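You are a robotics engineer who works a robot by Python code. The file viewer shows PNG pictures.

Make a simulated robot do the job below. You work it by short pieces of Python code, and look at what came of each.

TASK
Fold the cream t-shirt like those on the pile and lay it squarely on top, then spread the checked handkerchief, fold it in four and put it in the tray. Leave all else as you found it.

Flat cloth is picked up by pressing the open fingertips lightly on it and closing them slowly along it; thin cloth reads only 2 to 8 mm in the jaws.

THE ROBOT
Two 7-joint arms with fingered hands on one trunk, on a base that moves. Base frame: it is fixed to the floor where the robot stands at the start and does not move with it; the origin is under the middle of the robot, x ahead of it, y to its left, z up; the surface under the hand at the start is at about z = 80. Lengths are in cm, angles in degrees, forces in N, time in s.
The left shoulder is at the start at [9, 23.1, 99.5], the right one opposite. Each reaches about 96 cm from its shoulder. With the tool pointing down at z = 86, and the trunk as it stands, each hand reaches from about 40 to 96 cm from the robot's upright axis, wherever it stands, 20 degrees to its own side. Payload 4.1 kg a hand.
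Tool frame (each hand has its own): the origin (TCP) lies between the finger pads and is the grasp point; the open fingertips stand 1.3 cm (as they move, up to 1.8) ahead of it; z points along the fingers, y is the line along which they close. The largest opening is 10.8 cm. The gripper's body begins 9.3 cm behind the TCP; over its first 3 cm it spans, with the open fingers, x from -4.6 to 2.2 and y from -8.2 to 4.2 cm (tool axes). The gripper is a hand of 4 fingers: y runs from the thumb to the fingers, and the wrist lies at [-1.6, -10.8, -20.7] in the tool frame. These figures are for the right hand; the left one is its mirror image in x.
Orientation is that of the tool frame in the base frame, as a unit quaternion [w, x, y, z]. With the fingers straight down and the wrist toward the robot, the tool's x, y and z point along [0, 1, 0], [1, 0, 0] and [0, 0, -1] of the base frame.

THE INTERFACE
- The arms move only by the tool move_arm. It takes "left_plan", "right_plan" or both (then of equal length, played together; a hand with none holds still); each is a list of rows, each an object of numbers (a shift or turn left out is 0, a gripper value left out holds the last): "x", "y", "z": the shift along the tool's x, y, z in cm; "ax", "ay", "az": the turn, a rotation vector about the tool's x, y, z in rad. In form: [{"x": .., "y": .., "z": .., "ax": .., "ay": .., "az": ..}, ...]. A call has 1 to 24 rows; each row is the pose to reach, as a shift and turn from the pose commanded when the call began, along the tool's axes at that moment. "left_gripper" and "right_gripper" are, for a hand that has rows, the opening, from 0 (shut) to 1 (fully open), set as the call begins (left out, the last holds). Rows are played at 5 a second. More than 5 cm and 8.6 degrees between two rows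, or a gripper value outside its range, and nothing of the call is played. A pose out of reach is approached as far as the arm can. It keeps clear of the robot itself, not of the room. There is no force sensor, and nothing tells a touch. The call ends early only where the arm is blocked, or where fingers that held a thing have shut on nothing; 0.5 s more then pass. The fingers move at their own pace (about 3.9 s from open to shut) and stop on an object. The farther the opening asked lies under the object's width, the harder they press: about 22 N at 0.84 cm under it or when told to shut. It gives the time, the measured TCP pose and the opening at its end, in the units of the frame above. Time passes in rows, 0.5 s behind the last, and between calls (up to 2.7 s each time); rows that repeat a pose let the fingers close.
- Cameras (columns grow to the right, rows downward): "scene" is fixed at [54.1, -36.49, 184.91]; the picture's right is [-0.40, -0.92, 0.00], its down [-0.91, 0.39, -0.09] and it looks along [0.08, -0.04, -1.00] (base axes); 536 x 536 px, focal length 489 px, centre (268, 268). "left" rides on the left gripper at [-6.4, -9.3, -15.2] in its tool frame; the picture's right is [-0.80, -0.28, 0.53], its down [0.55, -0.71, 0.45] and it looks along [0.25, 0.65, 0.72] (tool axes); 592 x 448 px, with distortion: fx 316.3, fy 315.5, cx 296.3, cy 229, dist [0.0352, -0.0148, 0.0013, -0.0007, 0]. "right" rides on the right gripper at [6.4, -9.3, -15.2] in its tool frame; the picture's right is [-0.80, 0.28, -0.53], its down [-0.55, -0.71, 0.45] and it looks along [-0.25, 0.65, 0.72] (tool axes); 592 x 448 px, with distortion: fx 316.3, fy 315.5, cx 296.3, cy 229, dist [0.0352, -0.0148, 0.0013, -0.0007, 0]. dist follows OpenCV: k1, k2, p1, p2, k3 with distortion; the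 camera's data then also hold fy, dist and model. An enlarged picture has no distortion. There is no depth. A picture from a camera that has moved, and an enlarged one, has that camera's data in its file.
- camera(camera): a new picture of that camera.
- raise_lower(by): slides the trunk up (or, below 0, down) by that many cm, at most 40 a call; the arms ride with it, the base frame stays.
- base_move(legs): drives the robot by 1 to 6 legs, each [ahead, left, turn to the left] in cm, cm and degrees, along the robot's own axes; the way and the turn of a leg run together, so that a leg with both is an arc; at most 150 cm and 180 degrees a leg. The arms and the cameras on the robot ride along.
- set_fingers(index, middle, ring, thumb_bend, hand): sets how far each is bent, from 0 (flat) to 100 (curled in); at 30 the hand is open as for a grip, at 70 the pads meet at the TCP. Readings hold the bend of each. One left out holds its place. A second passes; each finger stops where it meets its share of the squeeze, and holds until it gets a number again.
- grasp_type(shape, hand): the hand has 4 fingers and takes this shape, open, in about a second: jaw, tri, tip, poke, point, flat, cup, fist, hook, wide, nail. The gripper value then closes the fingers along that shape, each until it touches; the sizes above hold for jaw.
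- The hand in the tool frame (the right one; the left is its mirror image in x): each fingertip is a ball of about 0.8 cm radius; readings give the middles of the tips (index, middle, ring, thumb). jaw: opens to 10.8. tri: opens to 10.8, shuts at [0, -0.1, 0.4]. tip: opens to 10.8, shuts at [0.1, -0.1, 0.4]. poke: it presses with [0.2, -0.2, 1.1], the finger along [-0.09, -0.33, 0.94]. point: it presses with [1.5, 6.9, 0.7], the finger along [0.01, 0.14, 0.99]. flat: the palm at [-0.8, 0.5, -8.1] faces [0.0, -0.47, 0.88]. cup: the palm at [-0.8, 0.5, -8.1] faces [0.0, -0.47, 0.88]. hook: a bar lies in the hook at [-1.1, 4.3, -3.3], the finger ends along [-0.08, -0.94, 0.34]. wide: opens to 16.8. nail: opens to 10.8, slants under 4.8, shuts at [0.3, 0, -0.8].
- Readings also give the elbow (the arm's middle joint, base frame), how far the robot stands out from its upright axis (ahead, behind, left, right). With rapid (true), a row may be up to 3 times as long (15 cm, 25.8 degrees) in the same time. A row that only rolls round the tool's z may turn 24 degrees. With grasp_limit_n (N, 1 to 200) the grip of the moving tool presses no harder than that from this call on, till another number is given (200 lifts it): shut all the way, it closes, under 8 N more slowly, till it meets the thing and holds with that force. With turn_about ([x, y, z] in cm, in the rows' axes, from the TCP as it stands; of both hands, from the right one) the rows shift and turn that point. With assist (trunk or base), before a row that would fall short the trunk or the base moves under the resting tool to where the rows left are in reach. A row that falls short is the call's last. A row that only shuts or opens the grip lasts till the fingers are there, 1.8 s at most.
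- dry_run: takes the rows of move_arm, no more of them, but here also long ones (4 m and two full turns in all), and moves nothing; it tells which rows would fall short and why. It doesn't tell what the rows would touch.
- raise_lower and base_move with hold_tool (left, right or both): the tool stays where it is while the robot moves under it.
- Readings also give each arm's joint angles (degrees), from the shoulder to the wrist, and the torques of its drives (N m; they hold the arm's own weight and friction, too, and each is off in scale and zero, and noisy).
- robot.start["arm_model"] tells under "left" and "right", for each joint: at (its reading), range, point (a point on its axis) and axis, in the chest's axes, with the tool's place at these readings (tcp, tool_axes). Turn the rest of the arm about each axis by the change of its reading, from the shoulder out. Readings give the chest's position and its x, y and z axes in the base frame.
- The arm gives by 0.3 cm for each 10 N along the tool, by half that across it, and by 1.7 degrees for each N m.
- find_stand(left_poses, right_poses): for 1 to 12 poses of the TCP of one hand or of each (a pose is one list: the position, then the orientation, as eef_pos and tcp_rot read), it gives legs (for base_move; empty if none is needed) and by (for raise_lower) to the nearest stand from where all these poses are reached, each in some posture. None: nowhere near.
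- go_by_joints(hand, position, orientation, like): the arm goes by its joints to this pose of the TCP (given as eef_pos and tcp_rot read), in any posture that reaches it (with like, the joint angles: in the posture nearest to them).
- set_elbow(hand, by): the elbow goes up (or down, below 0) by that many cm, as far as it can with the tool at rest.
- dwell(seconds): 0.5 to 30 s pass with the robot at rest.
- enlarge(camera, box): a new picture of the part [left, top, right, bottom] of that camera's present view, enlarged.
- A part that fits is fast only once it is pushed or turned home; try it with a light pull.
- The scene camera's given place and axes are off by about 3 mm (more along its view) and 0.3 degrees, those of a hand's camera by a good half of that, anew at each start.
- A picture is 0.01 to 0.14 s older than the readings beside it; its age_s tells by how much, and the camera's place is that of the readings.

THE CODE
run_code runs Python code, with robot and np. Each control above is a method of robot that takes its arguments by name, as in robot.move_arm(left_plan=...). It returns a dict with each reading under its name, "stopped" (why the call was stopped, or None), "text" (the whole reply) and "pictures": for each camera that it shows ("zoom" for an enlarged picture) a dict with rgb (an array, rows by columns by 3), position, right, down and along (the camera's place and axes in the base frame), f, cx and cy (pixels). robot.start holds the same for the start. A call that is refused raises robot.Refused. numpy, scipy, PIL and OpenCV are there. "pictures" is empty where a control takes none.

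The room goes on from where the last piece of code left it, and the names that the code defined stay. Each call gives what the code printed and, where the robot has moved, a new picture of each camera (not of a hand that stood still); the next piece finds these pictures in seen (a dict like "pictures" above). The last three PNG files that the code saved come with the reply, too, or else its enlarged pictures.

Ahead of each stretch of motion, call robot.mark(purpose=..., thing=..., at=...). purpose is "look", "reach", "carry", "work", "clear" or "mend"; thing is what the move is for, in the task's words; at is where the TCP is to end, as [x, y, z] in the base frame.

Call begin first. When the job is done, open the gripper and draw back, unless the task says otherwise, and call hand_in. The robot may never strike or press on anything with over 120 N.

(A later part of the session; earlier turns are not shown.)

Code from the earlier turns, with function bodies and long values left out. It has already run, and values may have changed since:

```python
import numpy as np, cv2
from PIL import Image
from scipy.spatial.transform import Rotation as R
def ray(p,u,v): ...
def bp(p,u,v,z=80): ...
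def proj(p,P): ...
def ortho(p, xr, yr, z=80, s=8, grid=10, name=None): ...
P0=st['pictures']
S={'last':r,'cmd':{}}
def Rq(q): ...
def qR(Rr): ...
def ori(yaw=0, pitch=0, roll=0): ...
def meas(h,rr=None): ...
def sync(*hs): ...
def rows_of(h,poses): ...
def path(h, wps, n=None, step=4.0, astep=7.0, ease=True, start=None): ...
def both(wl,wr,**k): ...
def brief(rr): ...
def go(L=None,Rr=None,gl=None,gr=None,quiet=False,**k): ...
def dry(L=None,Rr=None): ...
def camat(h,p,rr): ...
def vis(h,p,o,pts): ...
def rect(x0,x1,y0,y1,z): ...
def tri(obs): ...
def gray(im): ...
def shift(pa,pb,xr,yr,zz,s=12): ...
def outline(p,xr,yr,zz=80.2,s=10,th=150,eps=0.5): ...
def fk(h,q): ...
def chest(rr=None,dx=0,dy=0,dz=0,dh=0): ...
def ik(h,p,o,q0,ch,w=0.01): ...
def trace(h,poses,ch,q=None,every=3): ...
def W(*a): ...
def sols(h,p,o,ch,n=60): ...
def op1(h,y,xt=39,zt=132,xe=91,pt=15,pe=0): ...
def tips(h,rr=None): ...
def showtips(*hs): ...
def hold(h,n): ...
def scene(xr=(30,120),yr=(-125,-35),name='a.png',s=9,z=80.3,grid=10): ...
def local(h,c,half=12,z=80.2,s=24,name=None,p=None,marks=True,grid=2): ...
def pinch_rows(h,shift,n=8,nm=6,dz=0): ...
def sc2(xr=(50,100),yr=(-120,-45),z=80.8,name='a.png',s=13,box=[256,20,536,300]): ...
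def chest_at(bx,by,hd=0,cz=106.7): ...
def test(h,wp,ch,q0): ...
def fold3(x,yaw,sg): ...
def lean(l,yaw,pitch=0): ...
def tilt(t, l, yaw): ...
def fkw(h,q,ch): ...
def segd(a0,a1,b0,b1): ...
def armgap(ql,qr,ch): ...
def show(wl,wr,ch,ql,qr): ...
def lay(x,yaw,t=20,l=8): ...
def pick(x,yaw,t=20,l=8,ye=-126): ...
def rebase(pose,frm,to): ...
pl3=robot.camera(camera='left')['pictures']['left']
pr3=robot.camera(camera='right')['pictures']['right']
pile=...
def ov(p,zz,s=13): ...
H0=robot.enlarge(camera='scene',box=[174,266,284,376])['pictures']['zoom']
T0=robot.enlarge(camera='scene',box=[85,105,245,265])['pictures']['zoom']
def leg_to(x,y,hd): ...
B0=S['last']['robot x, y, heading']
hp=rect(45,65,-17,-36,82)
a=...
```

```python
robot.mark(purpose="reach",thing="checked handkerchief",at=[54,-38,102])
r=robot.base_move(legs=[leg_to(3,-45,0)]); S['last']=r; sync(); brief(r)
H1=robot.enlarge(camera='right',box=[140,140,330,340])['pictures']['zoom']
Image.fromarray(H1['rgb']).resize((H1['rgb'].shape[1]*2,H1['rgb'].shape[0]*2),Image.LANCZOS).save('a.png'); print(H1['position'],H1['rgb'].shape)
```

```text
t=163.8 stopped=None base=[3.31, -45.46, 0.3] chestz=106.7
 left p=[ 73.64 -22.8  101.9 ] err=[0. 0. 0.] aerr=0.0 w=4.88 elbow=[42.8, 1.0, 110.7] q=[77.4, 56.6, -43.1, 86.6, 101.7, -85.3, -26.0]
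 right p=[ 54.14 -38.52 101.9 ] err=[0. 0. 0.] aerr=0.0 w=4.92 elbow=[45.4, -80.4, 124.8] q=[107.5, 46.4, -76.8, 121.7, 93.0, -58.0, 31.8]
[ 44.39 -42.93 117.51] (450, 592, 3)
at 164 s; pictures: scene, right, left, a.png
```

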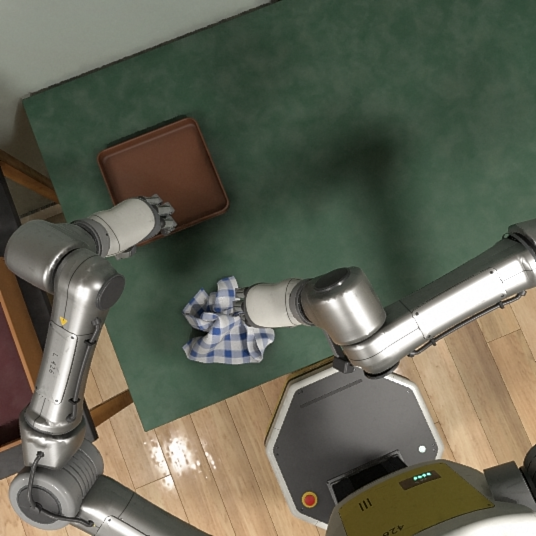

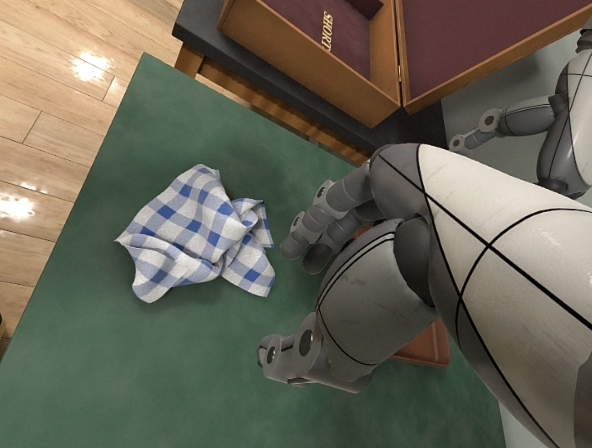

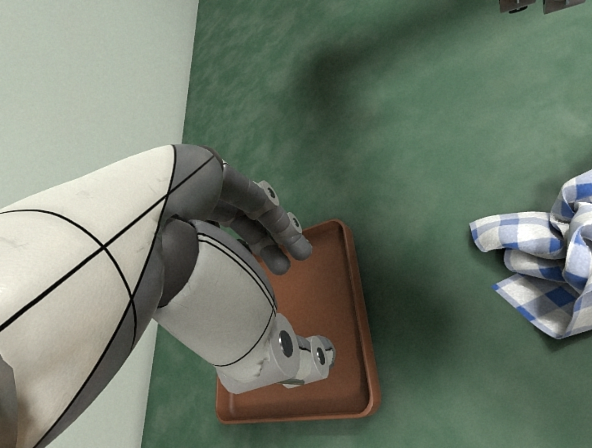

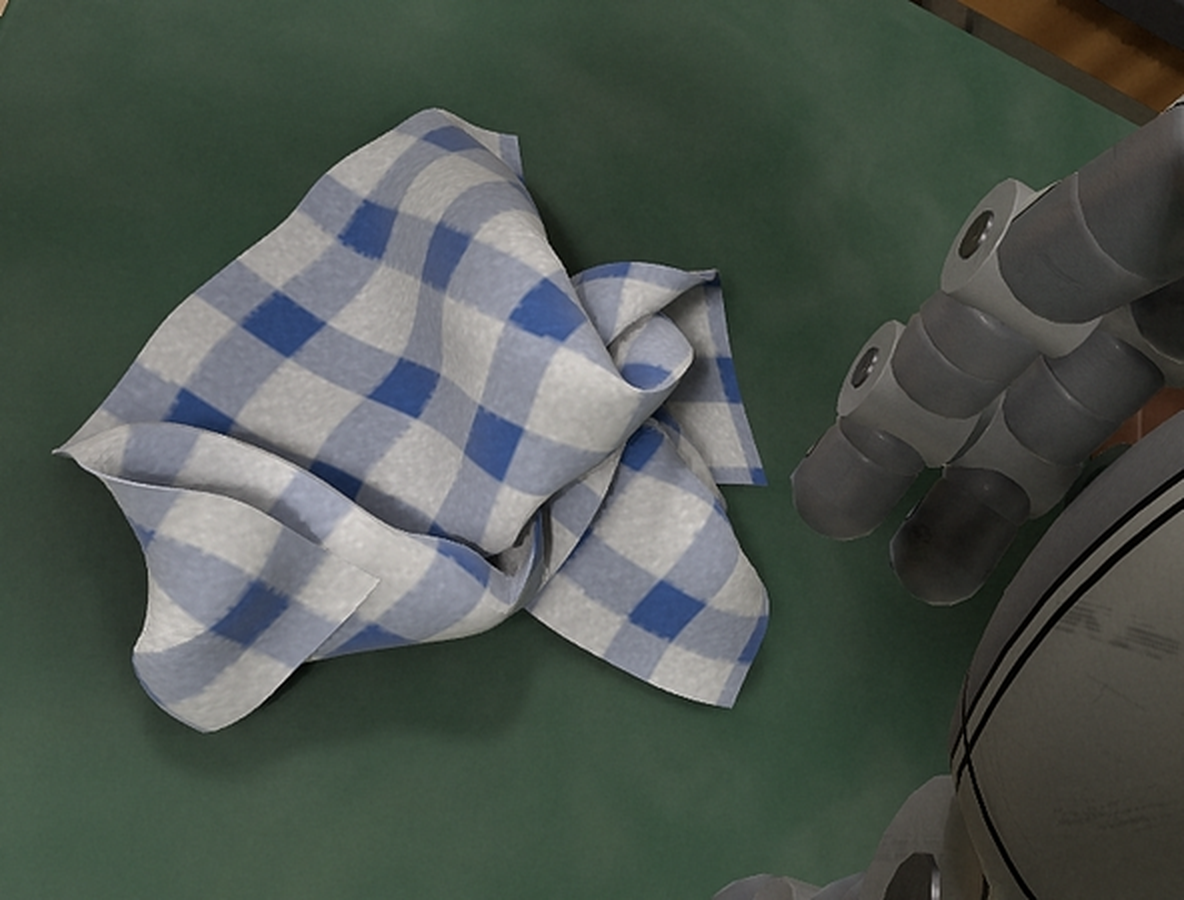

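```python
def o2w(px,py): return np.array([68-py/44,-14-px/44,81.5])
C_={'A':((517,136),(139,591)),'B':((378,580),(811,677)),'C':((733,707),(832,172)),'D':((766,485),(520,155)),
'bB':((252,612),(872,790)),'bC':((665,610),(749,306)),'bA':((452,138),(215,683)),'b1':((366,228),(355,752)),'b2':((283,324),(505,808)),'btop':((547,308),(482,575)),
'nearfold':((53,451),(735,998)),'Dfold':((718,272),(261,295)),'b_underB':((367,640),(862,665)),'b3':((402,388),(553,672)),'b_ridge':((460,555),(765,575)),'Bedge':((210,731),(974,785))}
for k,(a,b) in C_.items():
    u,v=proj(H0,o2w(*b)); print(k,tri([(H0,float(u),float(v)),(H1,a[0]/2,a[1]/2)]).round(1))
H2=robot.enlarge(camera='left',box=[450,160,592,350])['pictures']['zoom']
```

```text
A [ 54.6 -16.7  79.2]
B [ 52.7 -32.5  81.9]
C [ 64.4 -33.   79.3]
D [ 64.8 -25.7  79.1]
bB [ 50.1 -33.9  81.4]
bC [ 61.2 -31.1  80.6]
bA [ 52.4 -18.7  80.7]
b1 [ 50.8 -21.8  79.3]
b2 [ 49.5 -25.2  78.6]
btop [ 54.9 -25.3  84.7]
nearfold [ 45.1 -30.6  79.3]
Dfold [ 61.4 -19.9  80.9]
b_underB [ 53.  -33.7  80.7]
b3 [ 52.7 -26.4  79.7]
b_ridge [ 54.9 -31.3  81.3]
Bedge [ 50.2 -36.3  78.9]
at 164 s; pictures: 145_zoom.png
```

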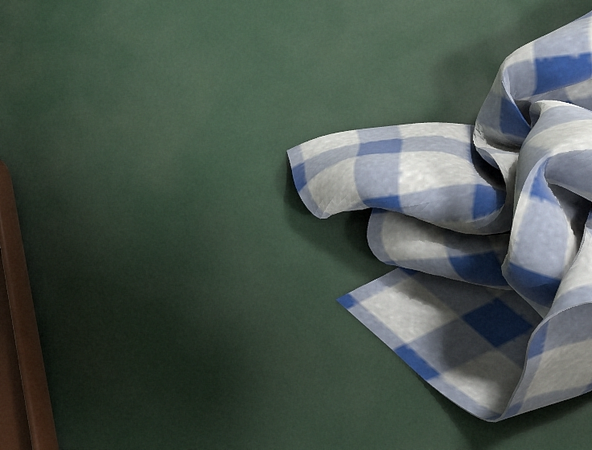

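```python
wl=W([68,-11,98,-40]); wr=W([59,-34,93,5],[61.2,-31.0,86.5,-28])
L,Rr=both(wl,wr); o=dry(L,Rr)
ch=chest(); print(test('right',wr+W([61.2,-31,81,-28],[66,-42,88,-35]),ch,S['last']['right_joint angles'])); print(test('left',wl+W([62,-24,81,-28]),ch,S['last']['left_joint angles']))
```

```text
every row is in reach
left fingertips at the last pose, as now bent (base frame): [[69.9, -13.6, 97.6], [71.0, -12.2, 97.5], [72.2, -10.9, 97.9], [65.6, -8.6, 97.7]]
right fingertips at the last pose, as now bent (base frame): [[64.4, -31.7, 86.1], [63.5, -33.3, 86.1], [62.7, -34.9, 86.5], [58.1, -29.6, 86.2]]
[(np.float64(0.0), [103.0, 29.0, -86.0, 117.0, 63.0, -84.0, 109.0], [50.0, -70.0, 119.0]), (np.float64(0.0), [101.0, 14.0, -89.0, 100.0, 70.0, -97.0, 135.0], [50.0, -61.0, 114.0]), (np.float64(0.0), [97.0, 11.0, -93.0, 98.0, 66.0, -95.0, 137.0], [50.0, -60.0, 111.0]), (np.float64(0.0), [99.0, 28.0, -90.0, 106.0, 70.0, -97.0, 133.0], [50.0, -70.0, 116.0])]
[(np.float64(0.0), [60.0, 78.0, -39.0, 107.0, 94.0, -69.0, 3.0], [31.0, 12.0, 109.0]), (np.float64(0.0), [40.0, 61.0, -44.0, 128.0, 50.0, -70.0, 41.0], [32.0, 9.0, 95.0])]
at 164 s; pictures: scene
```

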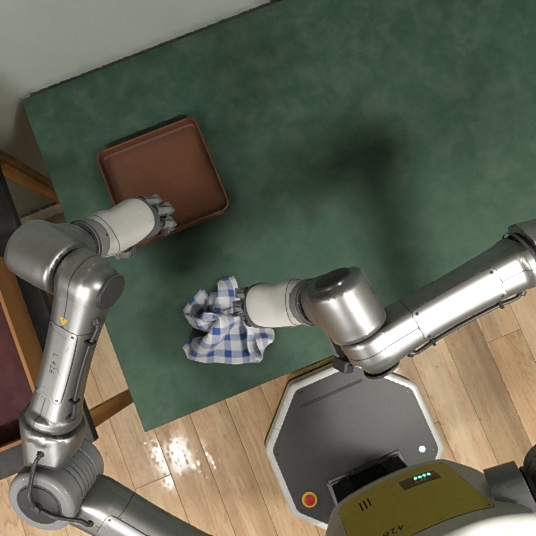

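```python
robot.mark(purpose="reach",thing="checked handkerchief (far right corner)",at=[61.3,-31,81])
r=go(L,Rr,gl=.33,gr=.28); showtips('right')
local('right',(60,-30),half=9,z=80.6,s=36,name='a.png',grid=2)
```

```text
t=167.6 stopped=None base=[3.31, -45.48, 0.3] chestz=106.6
 left p=[ 67.94 -10.95  98.01] err=[-0.06  0.05  0.01] aerr=0.3 w=3.55 elbow=[30.7, 11.6, 109.4] q=[59.5, 77.9, -38.2, 107.6, 94.1, -69.2, 3.3]
 right p=[ 61.17 -30.94  86.55] err=[-0.03  0.06  0.05] aerr=0.3 w=3.11 elbow=[49.2, -60.7, 116.7] q=[104.5, 14.1, -92.1, 100.2, 72.7, -93.9, 136.2]
right [59.0, 59.0, 59.0, 59.0] [[0.86, 2.3, 0.39], [-1.04, 2.38, 0.37], [-2.82, 2.43, 0.0], [-0.09, -2.24, 0.35]] [[63.6, -31.26, 86.16], [62.78, -32.97, 86.17], [61.99, -34.57, 86.53], [59.15, -29.97, 86.21]]
at 168 s; pictures: scene, right, left, a.png
```

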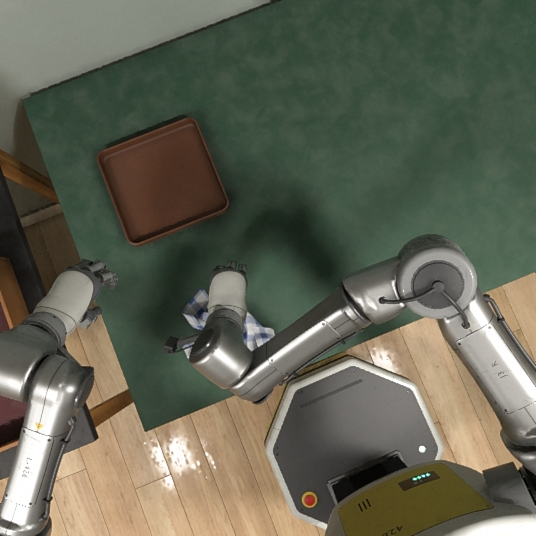

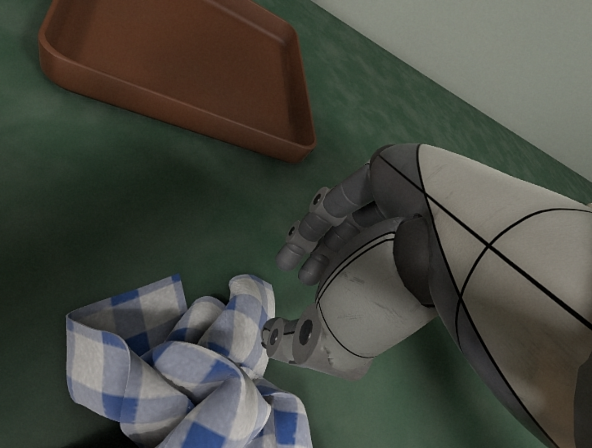

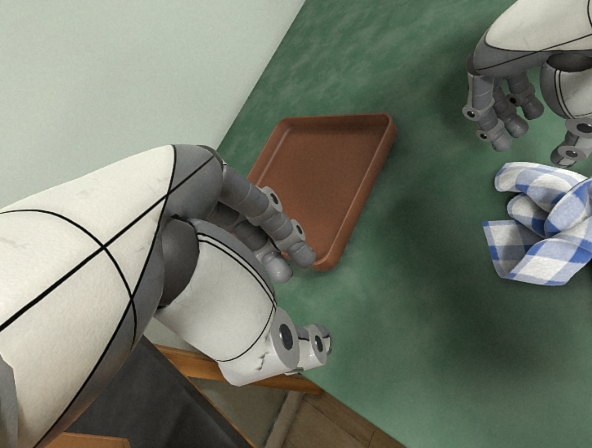

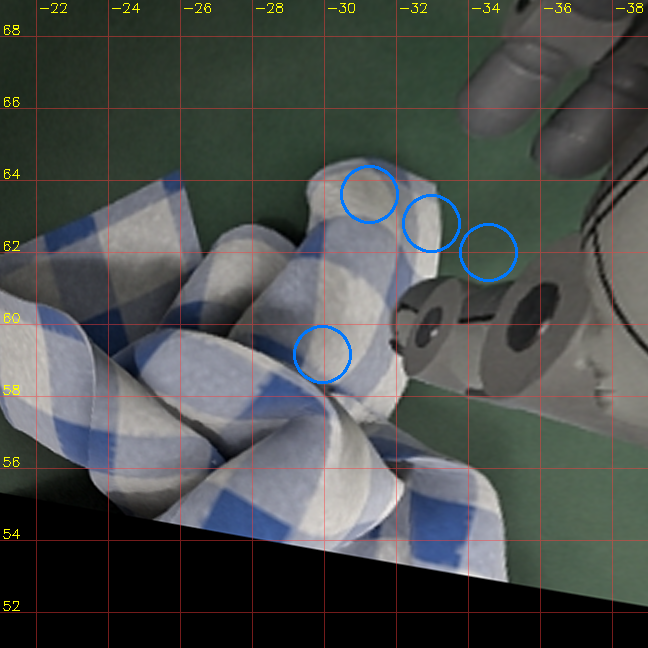

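```python
r=go(Rr=path('right',W([61.3,-30.85,81.05,-28]),n=6))
r=go(Rr=pinch_rows('right',0.8,n=8,nm=6),gr=0); showtips('right')
a=robot.enlarge(camera='left',box=[450,110,592,300])['pictures']['zoom']; Image.fromarray(a['rgb']).save('b.png')
robot.mark(purpose="work",thing="checked handkerchief: spread it",at=[66,-41,88])
r=go(Rr=path('right',W([62.8,-32.5,85,-30],[66,-41,88,-35]),step=2.2))
def sch(xr=(40,80),yr=(-55,-10),z=80.5,name='a.png',s=20,box=None,grid=5):
    if box is None:
        u,v=proj(P0['scene'],np.array([[x,y,z] for x in xr for y in yr])); box=[max(0,int(u.min())),max(0,int(v.min())),min(536,int(u.max())+1),min(536,int(v.max())+1)]
    p=robot.enlarge(camera='scene',box=box)['pictures']['zoom']; ortho(p,xr,yr,z=z,s=s,grid=grid,name=name); return p
sch()
```

```text
t=169.1 stopped=None base=[3.31, -45.48, 0.3] chestz=106.6
 left p=[ 67.86 -10.96  98.06] err=[-0.14  0.04  0.06] aerr=0.2 w=3.55 elbow=[30.7, 11.6, 109.4] q=[59.5, 77.9, -38.2, 107.6, 94.1, -69.2, 3.3]
 right p=[ 61.22 -30.79  81.42] err=[-0.08  0.06  0.37] aerr=0.4 w=3.15 elbow=[49.6, -60.1, 113.1] q=[100.1, 11.6, -95.4, 98.4, 68.1, -91.8, 137.8]
t=171.1 stopped=None base=[3.31, -45.48, 0.3] chestz=106.6
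 left p=[ 67.88 -10.95  98.03] err=[-0.12  0.05  0.03] aerr=0.2 w=3.55 elbow=[30.7, 11.6, 109.4] q=[59.5, 77.9, -38.2, 107.5, 94.1, -69.2, 3.3]
 right p=[ 61.96 -31.11  81.5 ] err=[-0.05  0.12  0.45] aerr=0.4 w=0.00 elbow=[49.7, -60.5, 113.1] q=[99.9, 12.1, -95.5, 97.8, 67.9, -91.4, 136.9]
right [71.0, 71.0, 71.0, 67.0] [[0.7, -0.03, 0.31], [-0.87, 0.49, 0.47], [-2.74, 0.04, 0.09], [-0.02, -1.51, 0.48]] [[62.26, -30.48, 81.19], [61.98, -32.1, 81.02], [60.71, -33.55, 81.39], [60.62, -30.42, 81.02]]
t=173.8 stopped=None base=[3.31, -45.48, 0.3] chestz=106.7
 left p=[ 67.93 -10.93  98.02] err=[-0.07  0.07  0.02] aerr=0.3 w=3.55 elbow=[30.7, 11.6, 109.4] q=[59.4, 78.0, -38.2, 107.6, 94.2, -69.2, 3.2]
 right p=[ 65.96 -40.96  88.05] err=[-0.04  0.04  0.05] aerr=0.1 w=0.00 elbow=[49.8, -69.0, 117.9] q=[102.5, 26.4, -93.5, 104.8, 72.4, -93.8, 134.8]
at 174 s; pictures: scene, right, b.png, a.png
```

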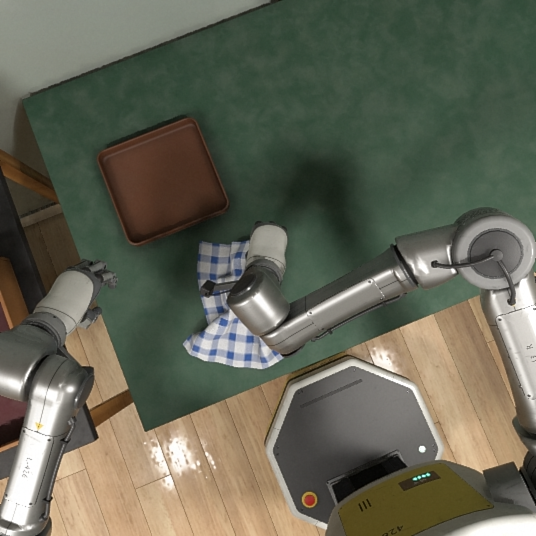

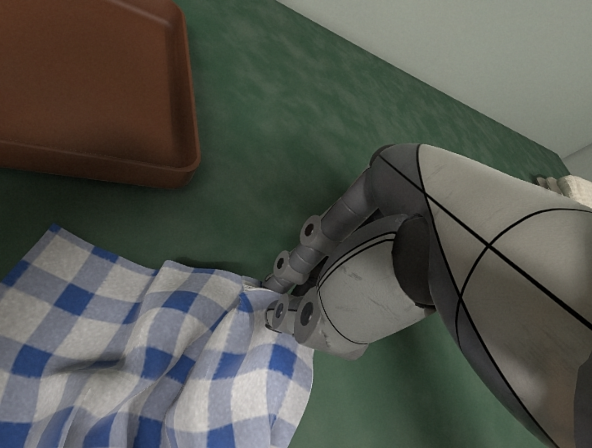

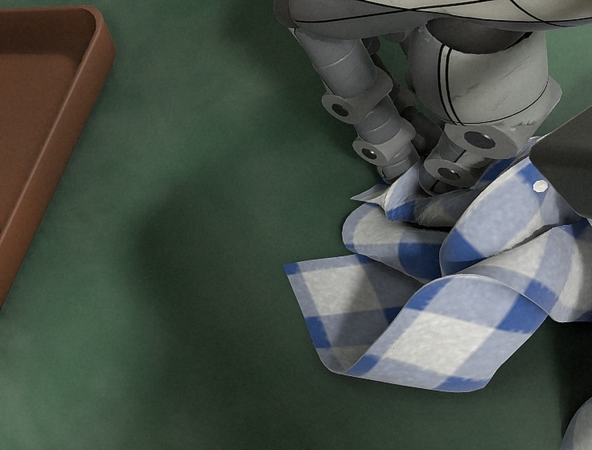

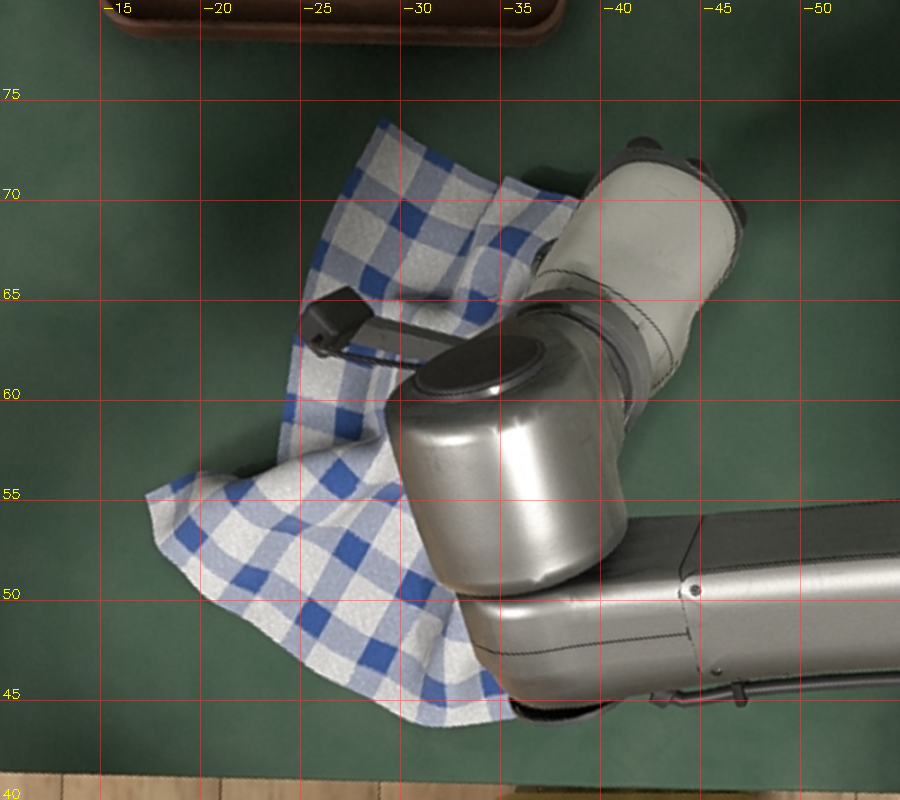

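```python
robot.mark(purpose="reach",thing="checked handkerchief (far left corner)",at=[69.9,-30,81])
wl=W([69,-20,92,-15],[69.9,-29.5,86,3]); wr=W([66,-45.5,88,5],[66,-48,88,22])
L,Rr=both(wl,wr); o=dry(L,Rr)
if 'every row is in reach' in o['text']:
    r=go(L,Rr,gl=.3); showtips('left')
    local('left',(68,-33),half=9,z=80.1,s=36,name='a.png',grid=2); sch(name='b.png')
```

```text
every row is in reach
left fingertips at the last pose, as now bent (base frame): [[72.5, -30.1, 85.5], [72.3, -28.3, 85.6], [72.3, -26.5, 86.0], [67.2, -29.4, 85.7]]
right fingertips at the last pose, as now bent (base frame): [[65.7, -47.1, 87.6], [66.9, -48.6, 87.5], [67.0, -50.5, 87.9], [64.8, -48.4, 87.6]]
t=177.5 stopped=None base=[3.31, -45.48, 0.3] chestz=106.7
 left p=[ 69.84 -29.43  86.  ] err=[-0.06  0.07  0.  ] aerr=0.2 w=3.33 elbow=[42.0, 0.8, 99.9] q=[61.9, 51.3, -58.2, 117.6, 43.7, -87.9, 76.2]
 right p=[ 65.94 -47.99  88.08] err=[-0.06  0.01  0.08] aerr=0.2 w=0.00 elbow=[46.0, -85.1, 117.9] q=[96.9, 50.5, -97.4, 120.3, 53.5, -56.6, 84.6]
left [57.0, 58.0, 58.0, 57.0] [[-0.82, 2.45, 0.46], [1.09, 2.45, 0.46], [2.88, 2.56, 0.01], [0.2, -2.5, 0.22]] [[72.33, -30.13, 85.54], [72.23, -28.22, 85.54], [72.26, -26.43, 85.99], [67.33, -29.35, 85.78]]
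at 177 s; pictures: scene, right, left, a.png, b.png
```

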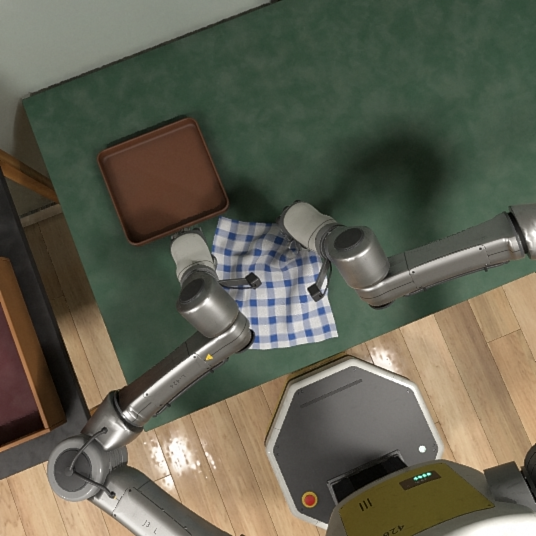

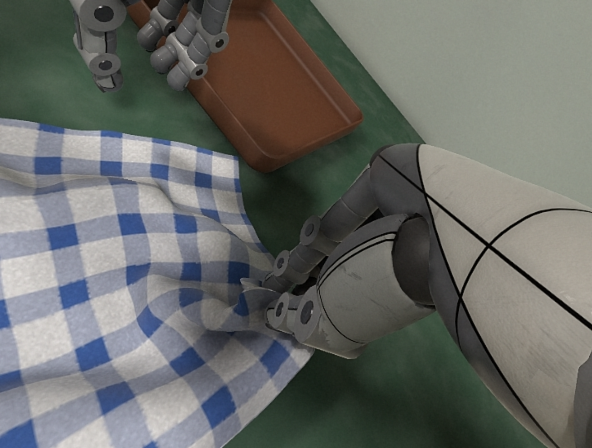

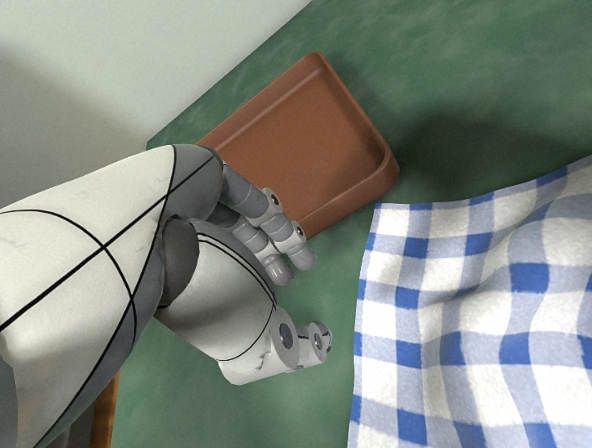

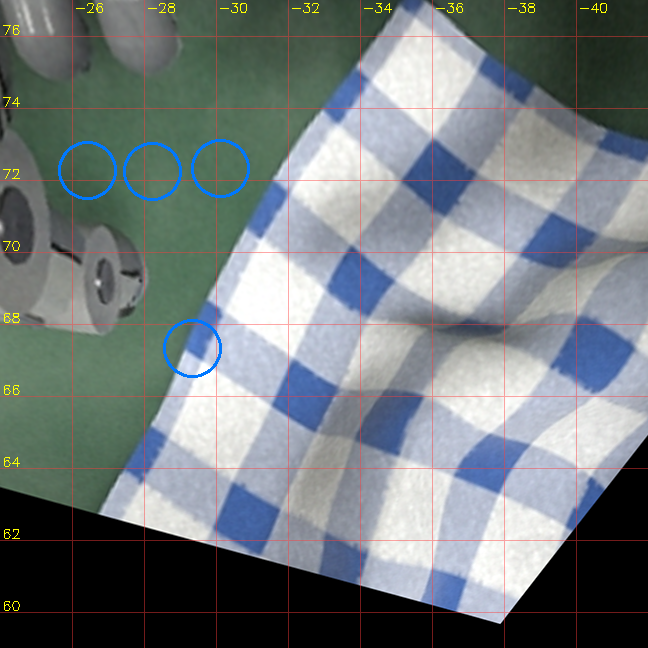

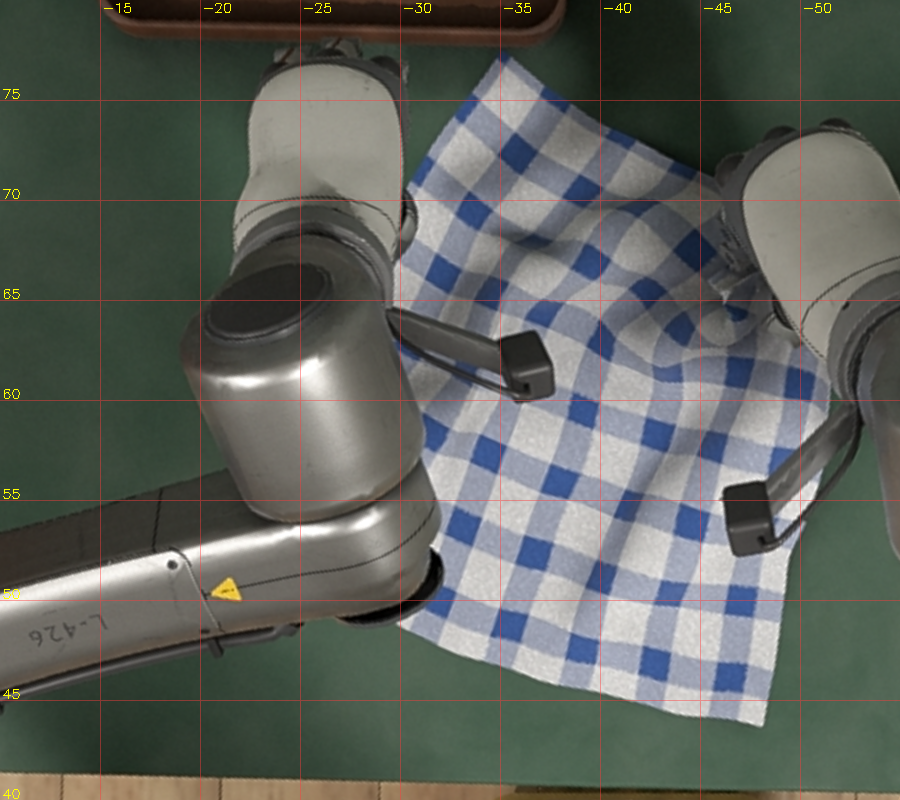

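```python
robot.mark(purpose="work",thing="checked handkerchief: spread it",at=[67.5,-64,82.4])
wl=W([67,-25,92,-5],[64,-20,97,-20]); wr=W([66.5,-53,87,-10],[67,-59,84.5,-36],[67.8,-64.5,82.4,-48])
L,Rr=both(wl,wr,n=14); o=dry(L,Rr)
if 'every row is in reach' in o['text']:
    r=go(L,Rr,gl=.35); sch((38,85),(-75,-18),s=17)
```

```text
every row is in reach
left fingertips at the last pose, as now bent (base frame): [[65.9, -21.5, 96.5], [66.5, -19.8, 96.6], [67.2, -18.2, 97.0], [61.6, -18.9, 96.7]]
right fingertips at the last pose, as now bent (base frame): [[68.6, -64.0, 82.0], [67.4, -65.5, 81.9], [65.7, -66.3, 82.3], [67.0, -63.5, 82.0]]
t=181.0 stopped=None base=[3.31, -45.47, 0.3] chestz=106.5
 left p=[ 63.97 -19.89  96.97] err=[-0.03  0.11 -0.03] aerr=0.1 w=3.77 elbow=[32.7, 10.5, 108.0] q=[60.3, 74.2, -42.0, 127.0, 71.2, -75.4, 46.6]
 right p=[ 67.72 -64.49  82.43] err=[-0.08  0.01  0.03] aerr=0.4 w=0.00 elbow=[45.6, -87.0, 115.0] q=[92.0, 52.2, -100.3, 117.5, 61.8, -90.1, 136.4]
at 181 s; pictures: scene, right, left, a.png
```

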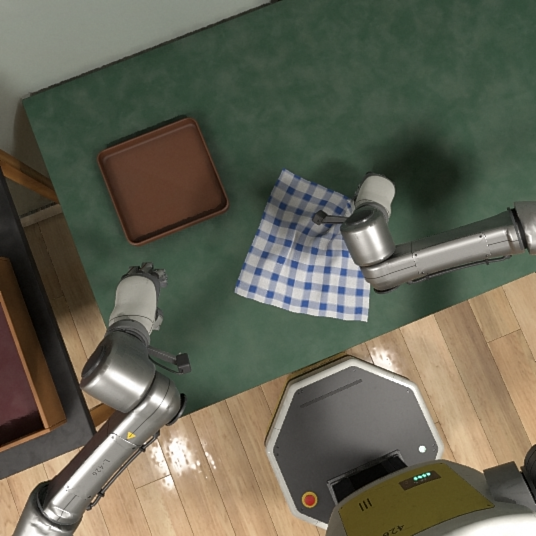

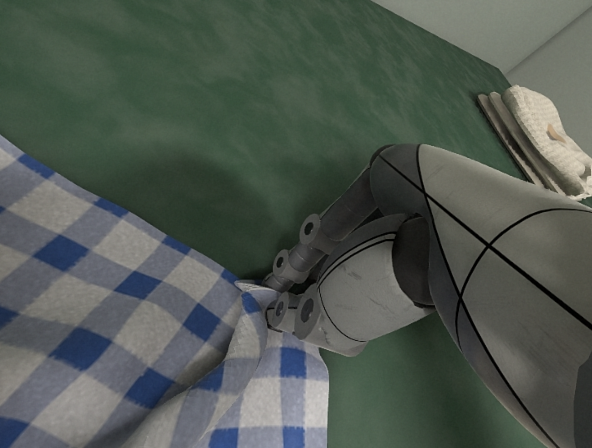

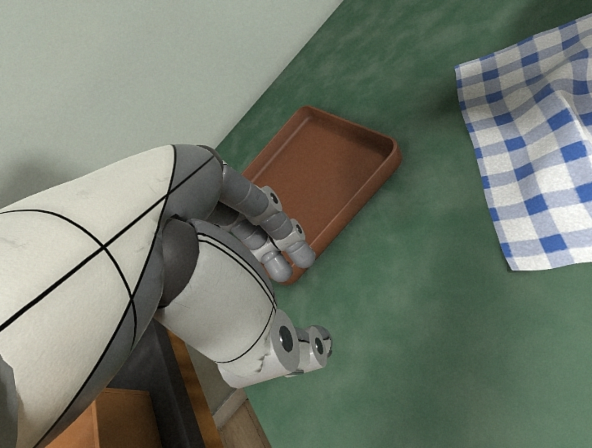

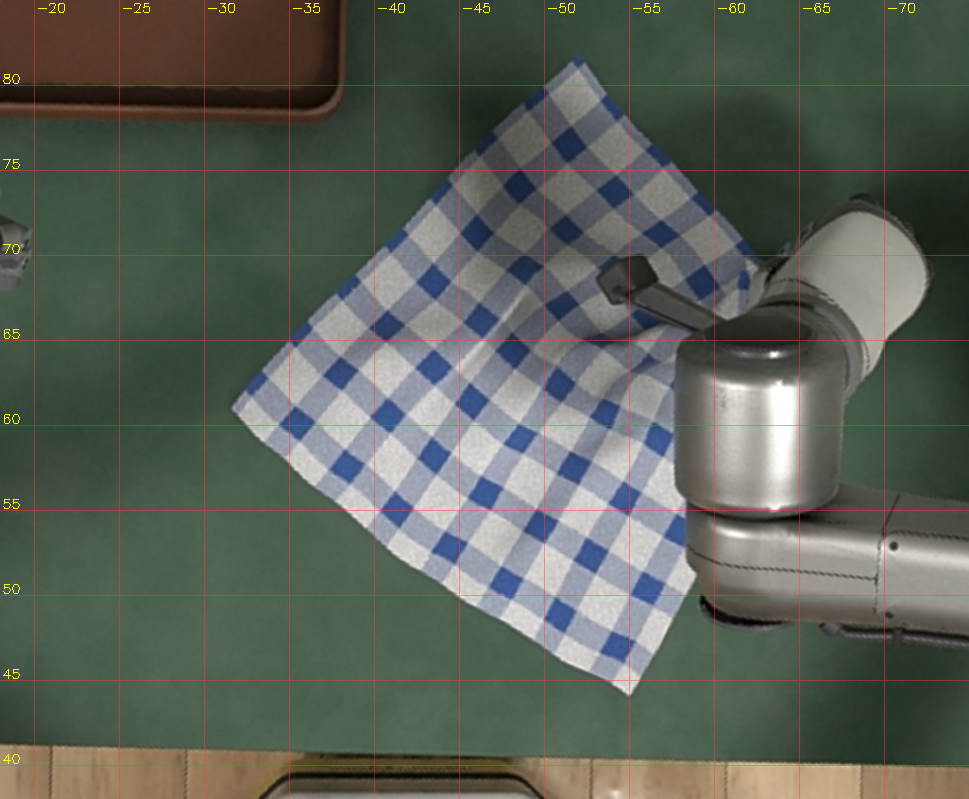

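```python
robot.mark(purpose="clear",thing="checked handkerchief",at=[62,-72,95])
u=W([67.9,-64.8,83,-48])[0]
Rr=path('right',[u],n=5,ease=False)+path('right',W([68,-66,87,-42],[62,-73,95,-10]),n=8,start=u)
r=go(Rr=Rr,gr=.4); HS=sch((38,88),(-78,-24),s=17,z=80.15)
```

```text
t=184.8 stopped=None base=[3.31, -45.48, 0.3] chestz=106.6
 left p=[ 63.97 -19.97  96.99] err=[-0.03  0.03 -0.01] aerr=0.1 w=3.77 elbow=[32.7, 10.4, 108.0] q=[60.2, 74.1, -42.1, 127.0, 71.1, -75.4, 46.6]
 right p=[ 61.94 -72.96  95.03] err=[-0.06  0.04  0.03] aerr=0.3 w=4.37 elbow=[30.8, -100.1, 121.2] q=[98.3, 83.3, -95.8, 135.3, 60.6, -69.5, 91.5]
at 185 s; pictures: scene, right, a.png
```

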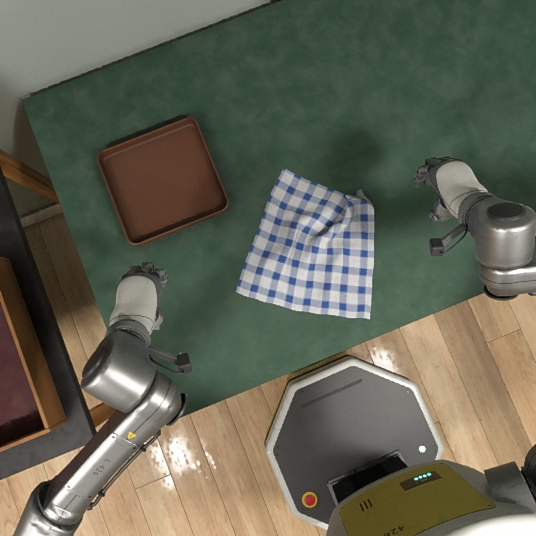

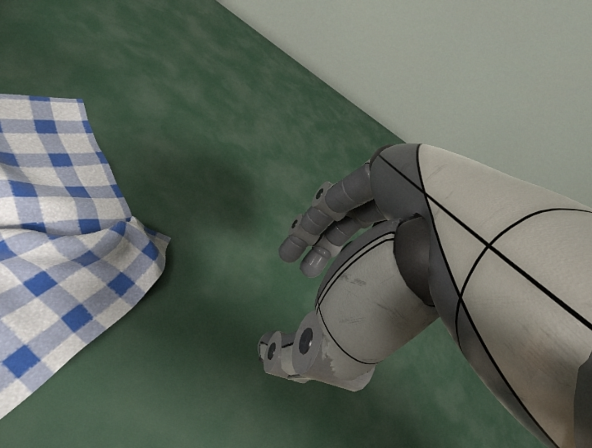

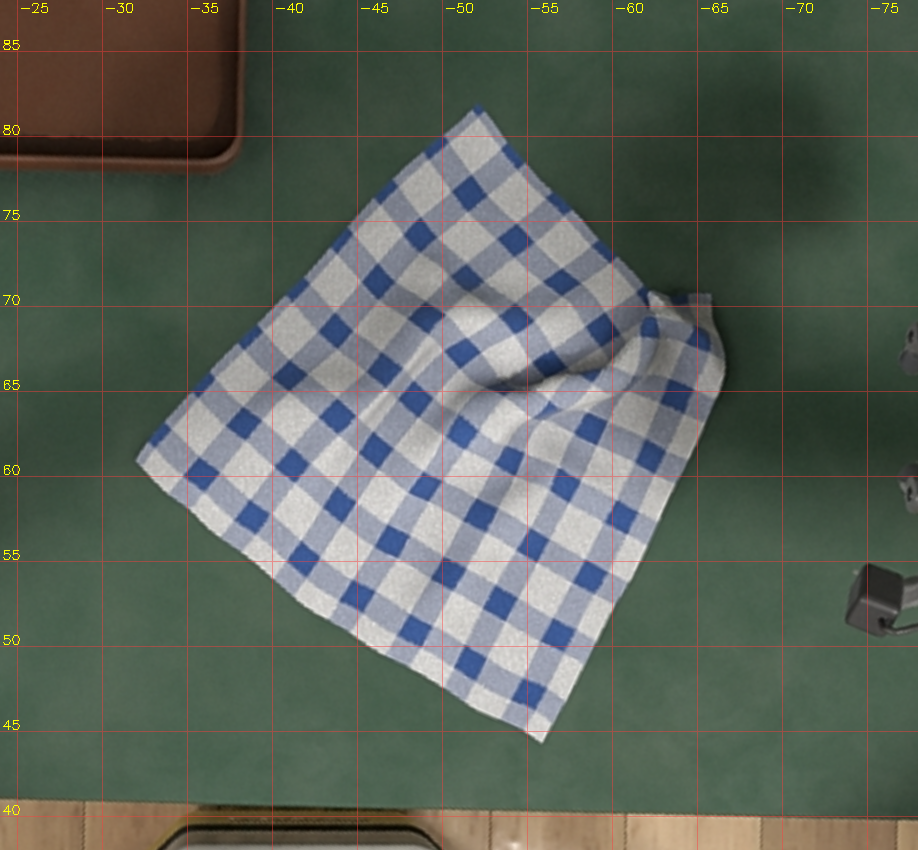

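```python
robot.mark(purpose="reach",thing="checked handkerchief (either side of the pleat)",at=[60.5,-62,81.15])
wl=W([72,-38,92,-30],[76.3,-51,85,-35],[76.3,-51.2,81.15,-35]); wr=W([61,-66,89,-8],[60.5,-62,84.5,-8],[60.5,-62,81.15,-8])
L,Rr=both(wl,wr,step=3.3); o=dry(L,Rr)
if 'every row is in reach' in o['text']:
    r=go(L,Rr,gl=.25,gr=.13)
    robot.mark(purpose="work",thing="checked handkerchief: smooth it flat",at=[59.3,-64.6,81.15])
    L,Rr=both(W([78.8,-47.3,81.15,-28]),W([59.3,-64.6,81.15,-11]),n=8); r=go(L,Rr)
    sch((38,88),(-78,-24),s=17,z=80.15)
```

```text
every row is in reach
left fingertips at the last pose, as now bent (base frame): [[77.9, -53.2, 80.6], [79.0, -51.8, 80.7], [80.1, -50.4, 81.0], [74.2, -49.4, 80.8]]
right fingertips at the last pose, as now bent (base frame): [[63.5, -61.4, 80.8], [63.2, -63.2, 80.7], [63.1, -65.1, 81.2], [57.5, -61.8, 80.8]]
t=188.1 stopped=None base=[3.31, -45.48, 0.3] chestz=106.7
 left p=[ 76.27 -51.24  81.36] err=[-0.03 -0.04  0.21] aerr=0.3 w=2.77 elbow=[48.7, -15.6, 98.2] q=[70.8, 26.0, -64.2, 87.1, 50.9, -64.7, 40.3]
 right p=[ 60.39 -62.01  81.4 ] err=[-0.11 -0.01  0.25] aerr=0.2 w=1.26 elbow=[41.5, -93.4, 113.5] q=[86.0, 62.5, -101.8, 135.0, 39.1, -75.2, 113.0]
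t=190.1 stopped=None base=[3.31, -45.47, 0.3] chestz=106.6
 left p=[ 78.72 -47.39  81.35] err=[-0.08 -0.09  0.2 ] aerr=0.4 w=2.77 elbow=[48.4, -14.1, 98.0] q=[69.7, 28.0, -62.9, 85.3, 49.1, -65.5, 43.4]
 right p=[ 59.21 -64.52  81.35] err=[-0.09  0.08  0.2 ] aerr=0.6 w=1.44 elbow=[39.8, -95.3, 113.3] q=[84.5, 66.1, -102.0, 137.7, 37.5, -76.5, 114.3]
at 190 s; pictures: scene, right, left, a.png
```

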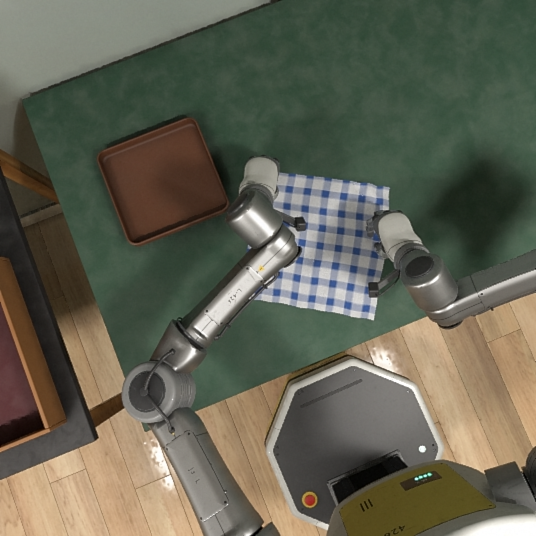

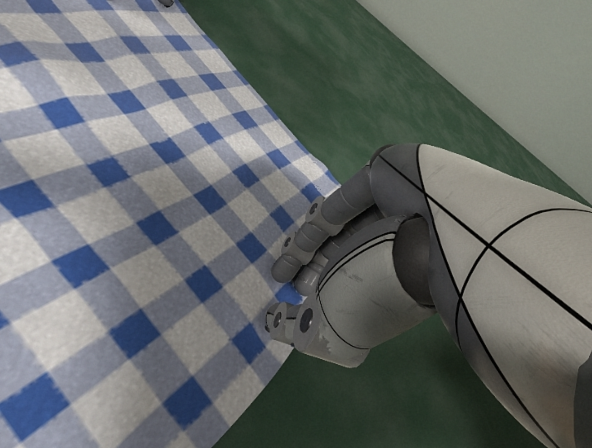

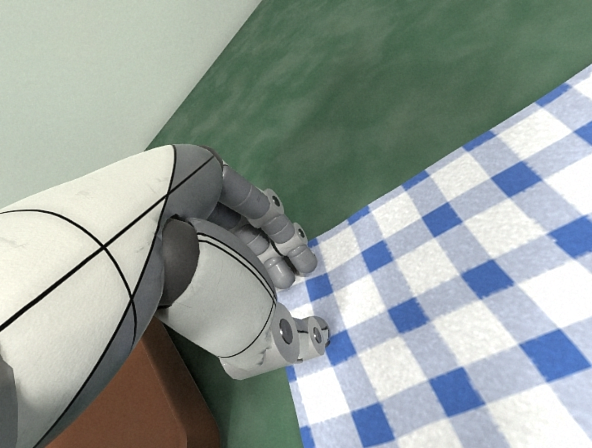

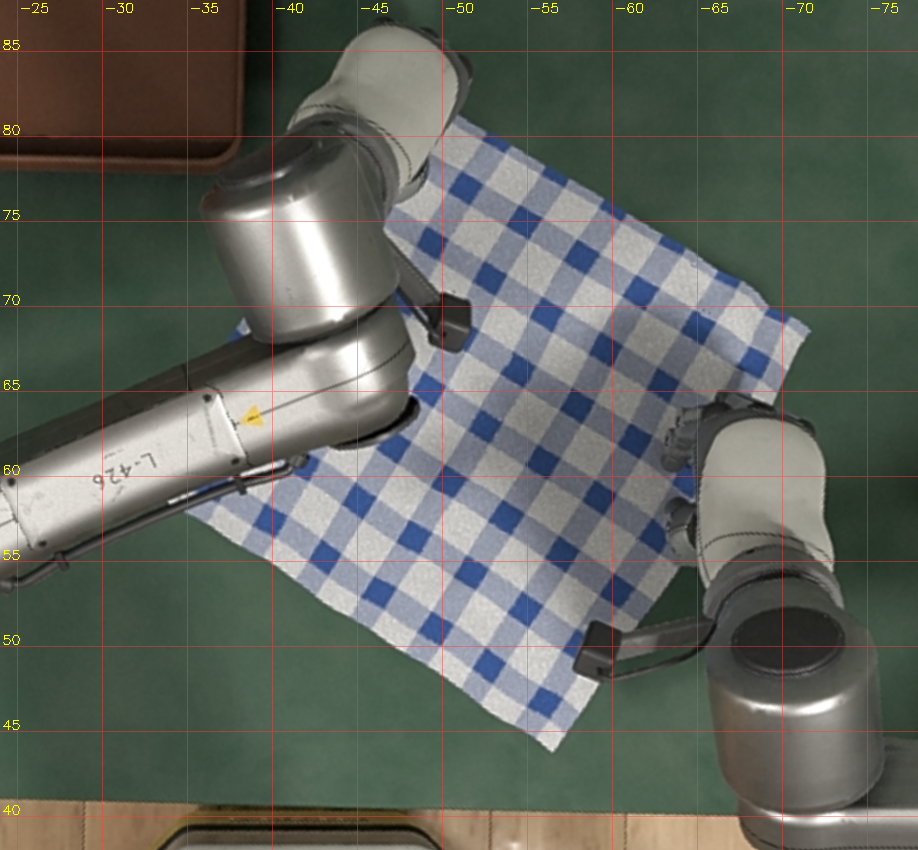

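```python
robot.mark(purpose="reach",thing="checked handkerchief (ends of its middle line)",at=[70.2,-41.4,81.1])
wl=W([78.6,-47.2,83.5,-28],[75,-44.5,87.5,-30],[70.2,-41.4,88,-31.6]); wr=W([59.3,-64.6,83.5,-11],[58.5,-63.5,87,-21],[57.4,-62.2,88,-31.6])
L,Rr=both(wl,wr,n=9); o=dry(L,Rr)
if 'every row is in reach' in o['text']:
    r=go(L[:2],Rr[:2],quiet=True) if False else None
    r=go(L,Rr)
    ps=sch((38,88),(-78,-24),s=17,z=80.15)
    hl=robot.camera(camera='left')['pictures']['left']; hr=robot.camera(camera='right')['pictures']['right']
    Image.fromarray(np.hstack([ortho(hl,(38,88),(-78,-24),z=80.1,s=11,grid=5),ortho(hr,(38,88),(-78,-24),z=80.1,s=11,grid=5)])).save('b.png')
```

```text
every row is in reach
left fingertips at the last pose, as now bent (base frame): [[71.5, -43.2, 87.6], [72.5, -41.6, 87.6], [73.5, -40.1, 88.0], [68.3, -40.1, 87.7]]
right fingertips at the last pose, as now bent (base frame): [[59.0, -62.2, 87.6], [58.1, -63.8, 87.6], [57.2, -65.3, 88.0], [56.1, -61.3, 87.7]]
t=192.4 stopped=None base=[3.31, -45.48, 0.3] chestz=106.7
 left p=[ 70.15 -41.37  88.  ] err=[-0.05  0.03  0.  ] aerr=0.3 w=2.74 elbow=[45.7, -4.9, 100.6] q=[67.6, 42.7, -57.9, 111.0, 54.0, -74.3, 47.6]
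 right p=[ 57.4  -62.17  88.06] err=[0.   0.03 0.06] aerr=0.4 w=1.29 elbow=[42.4, -90.7, 118.5] q=[95.6, 60.4, -96.3, 140.7, 60.3, -93.1, 134.2]
at 192 s; pictures: scene, right, left, a.png, b.png
```

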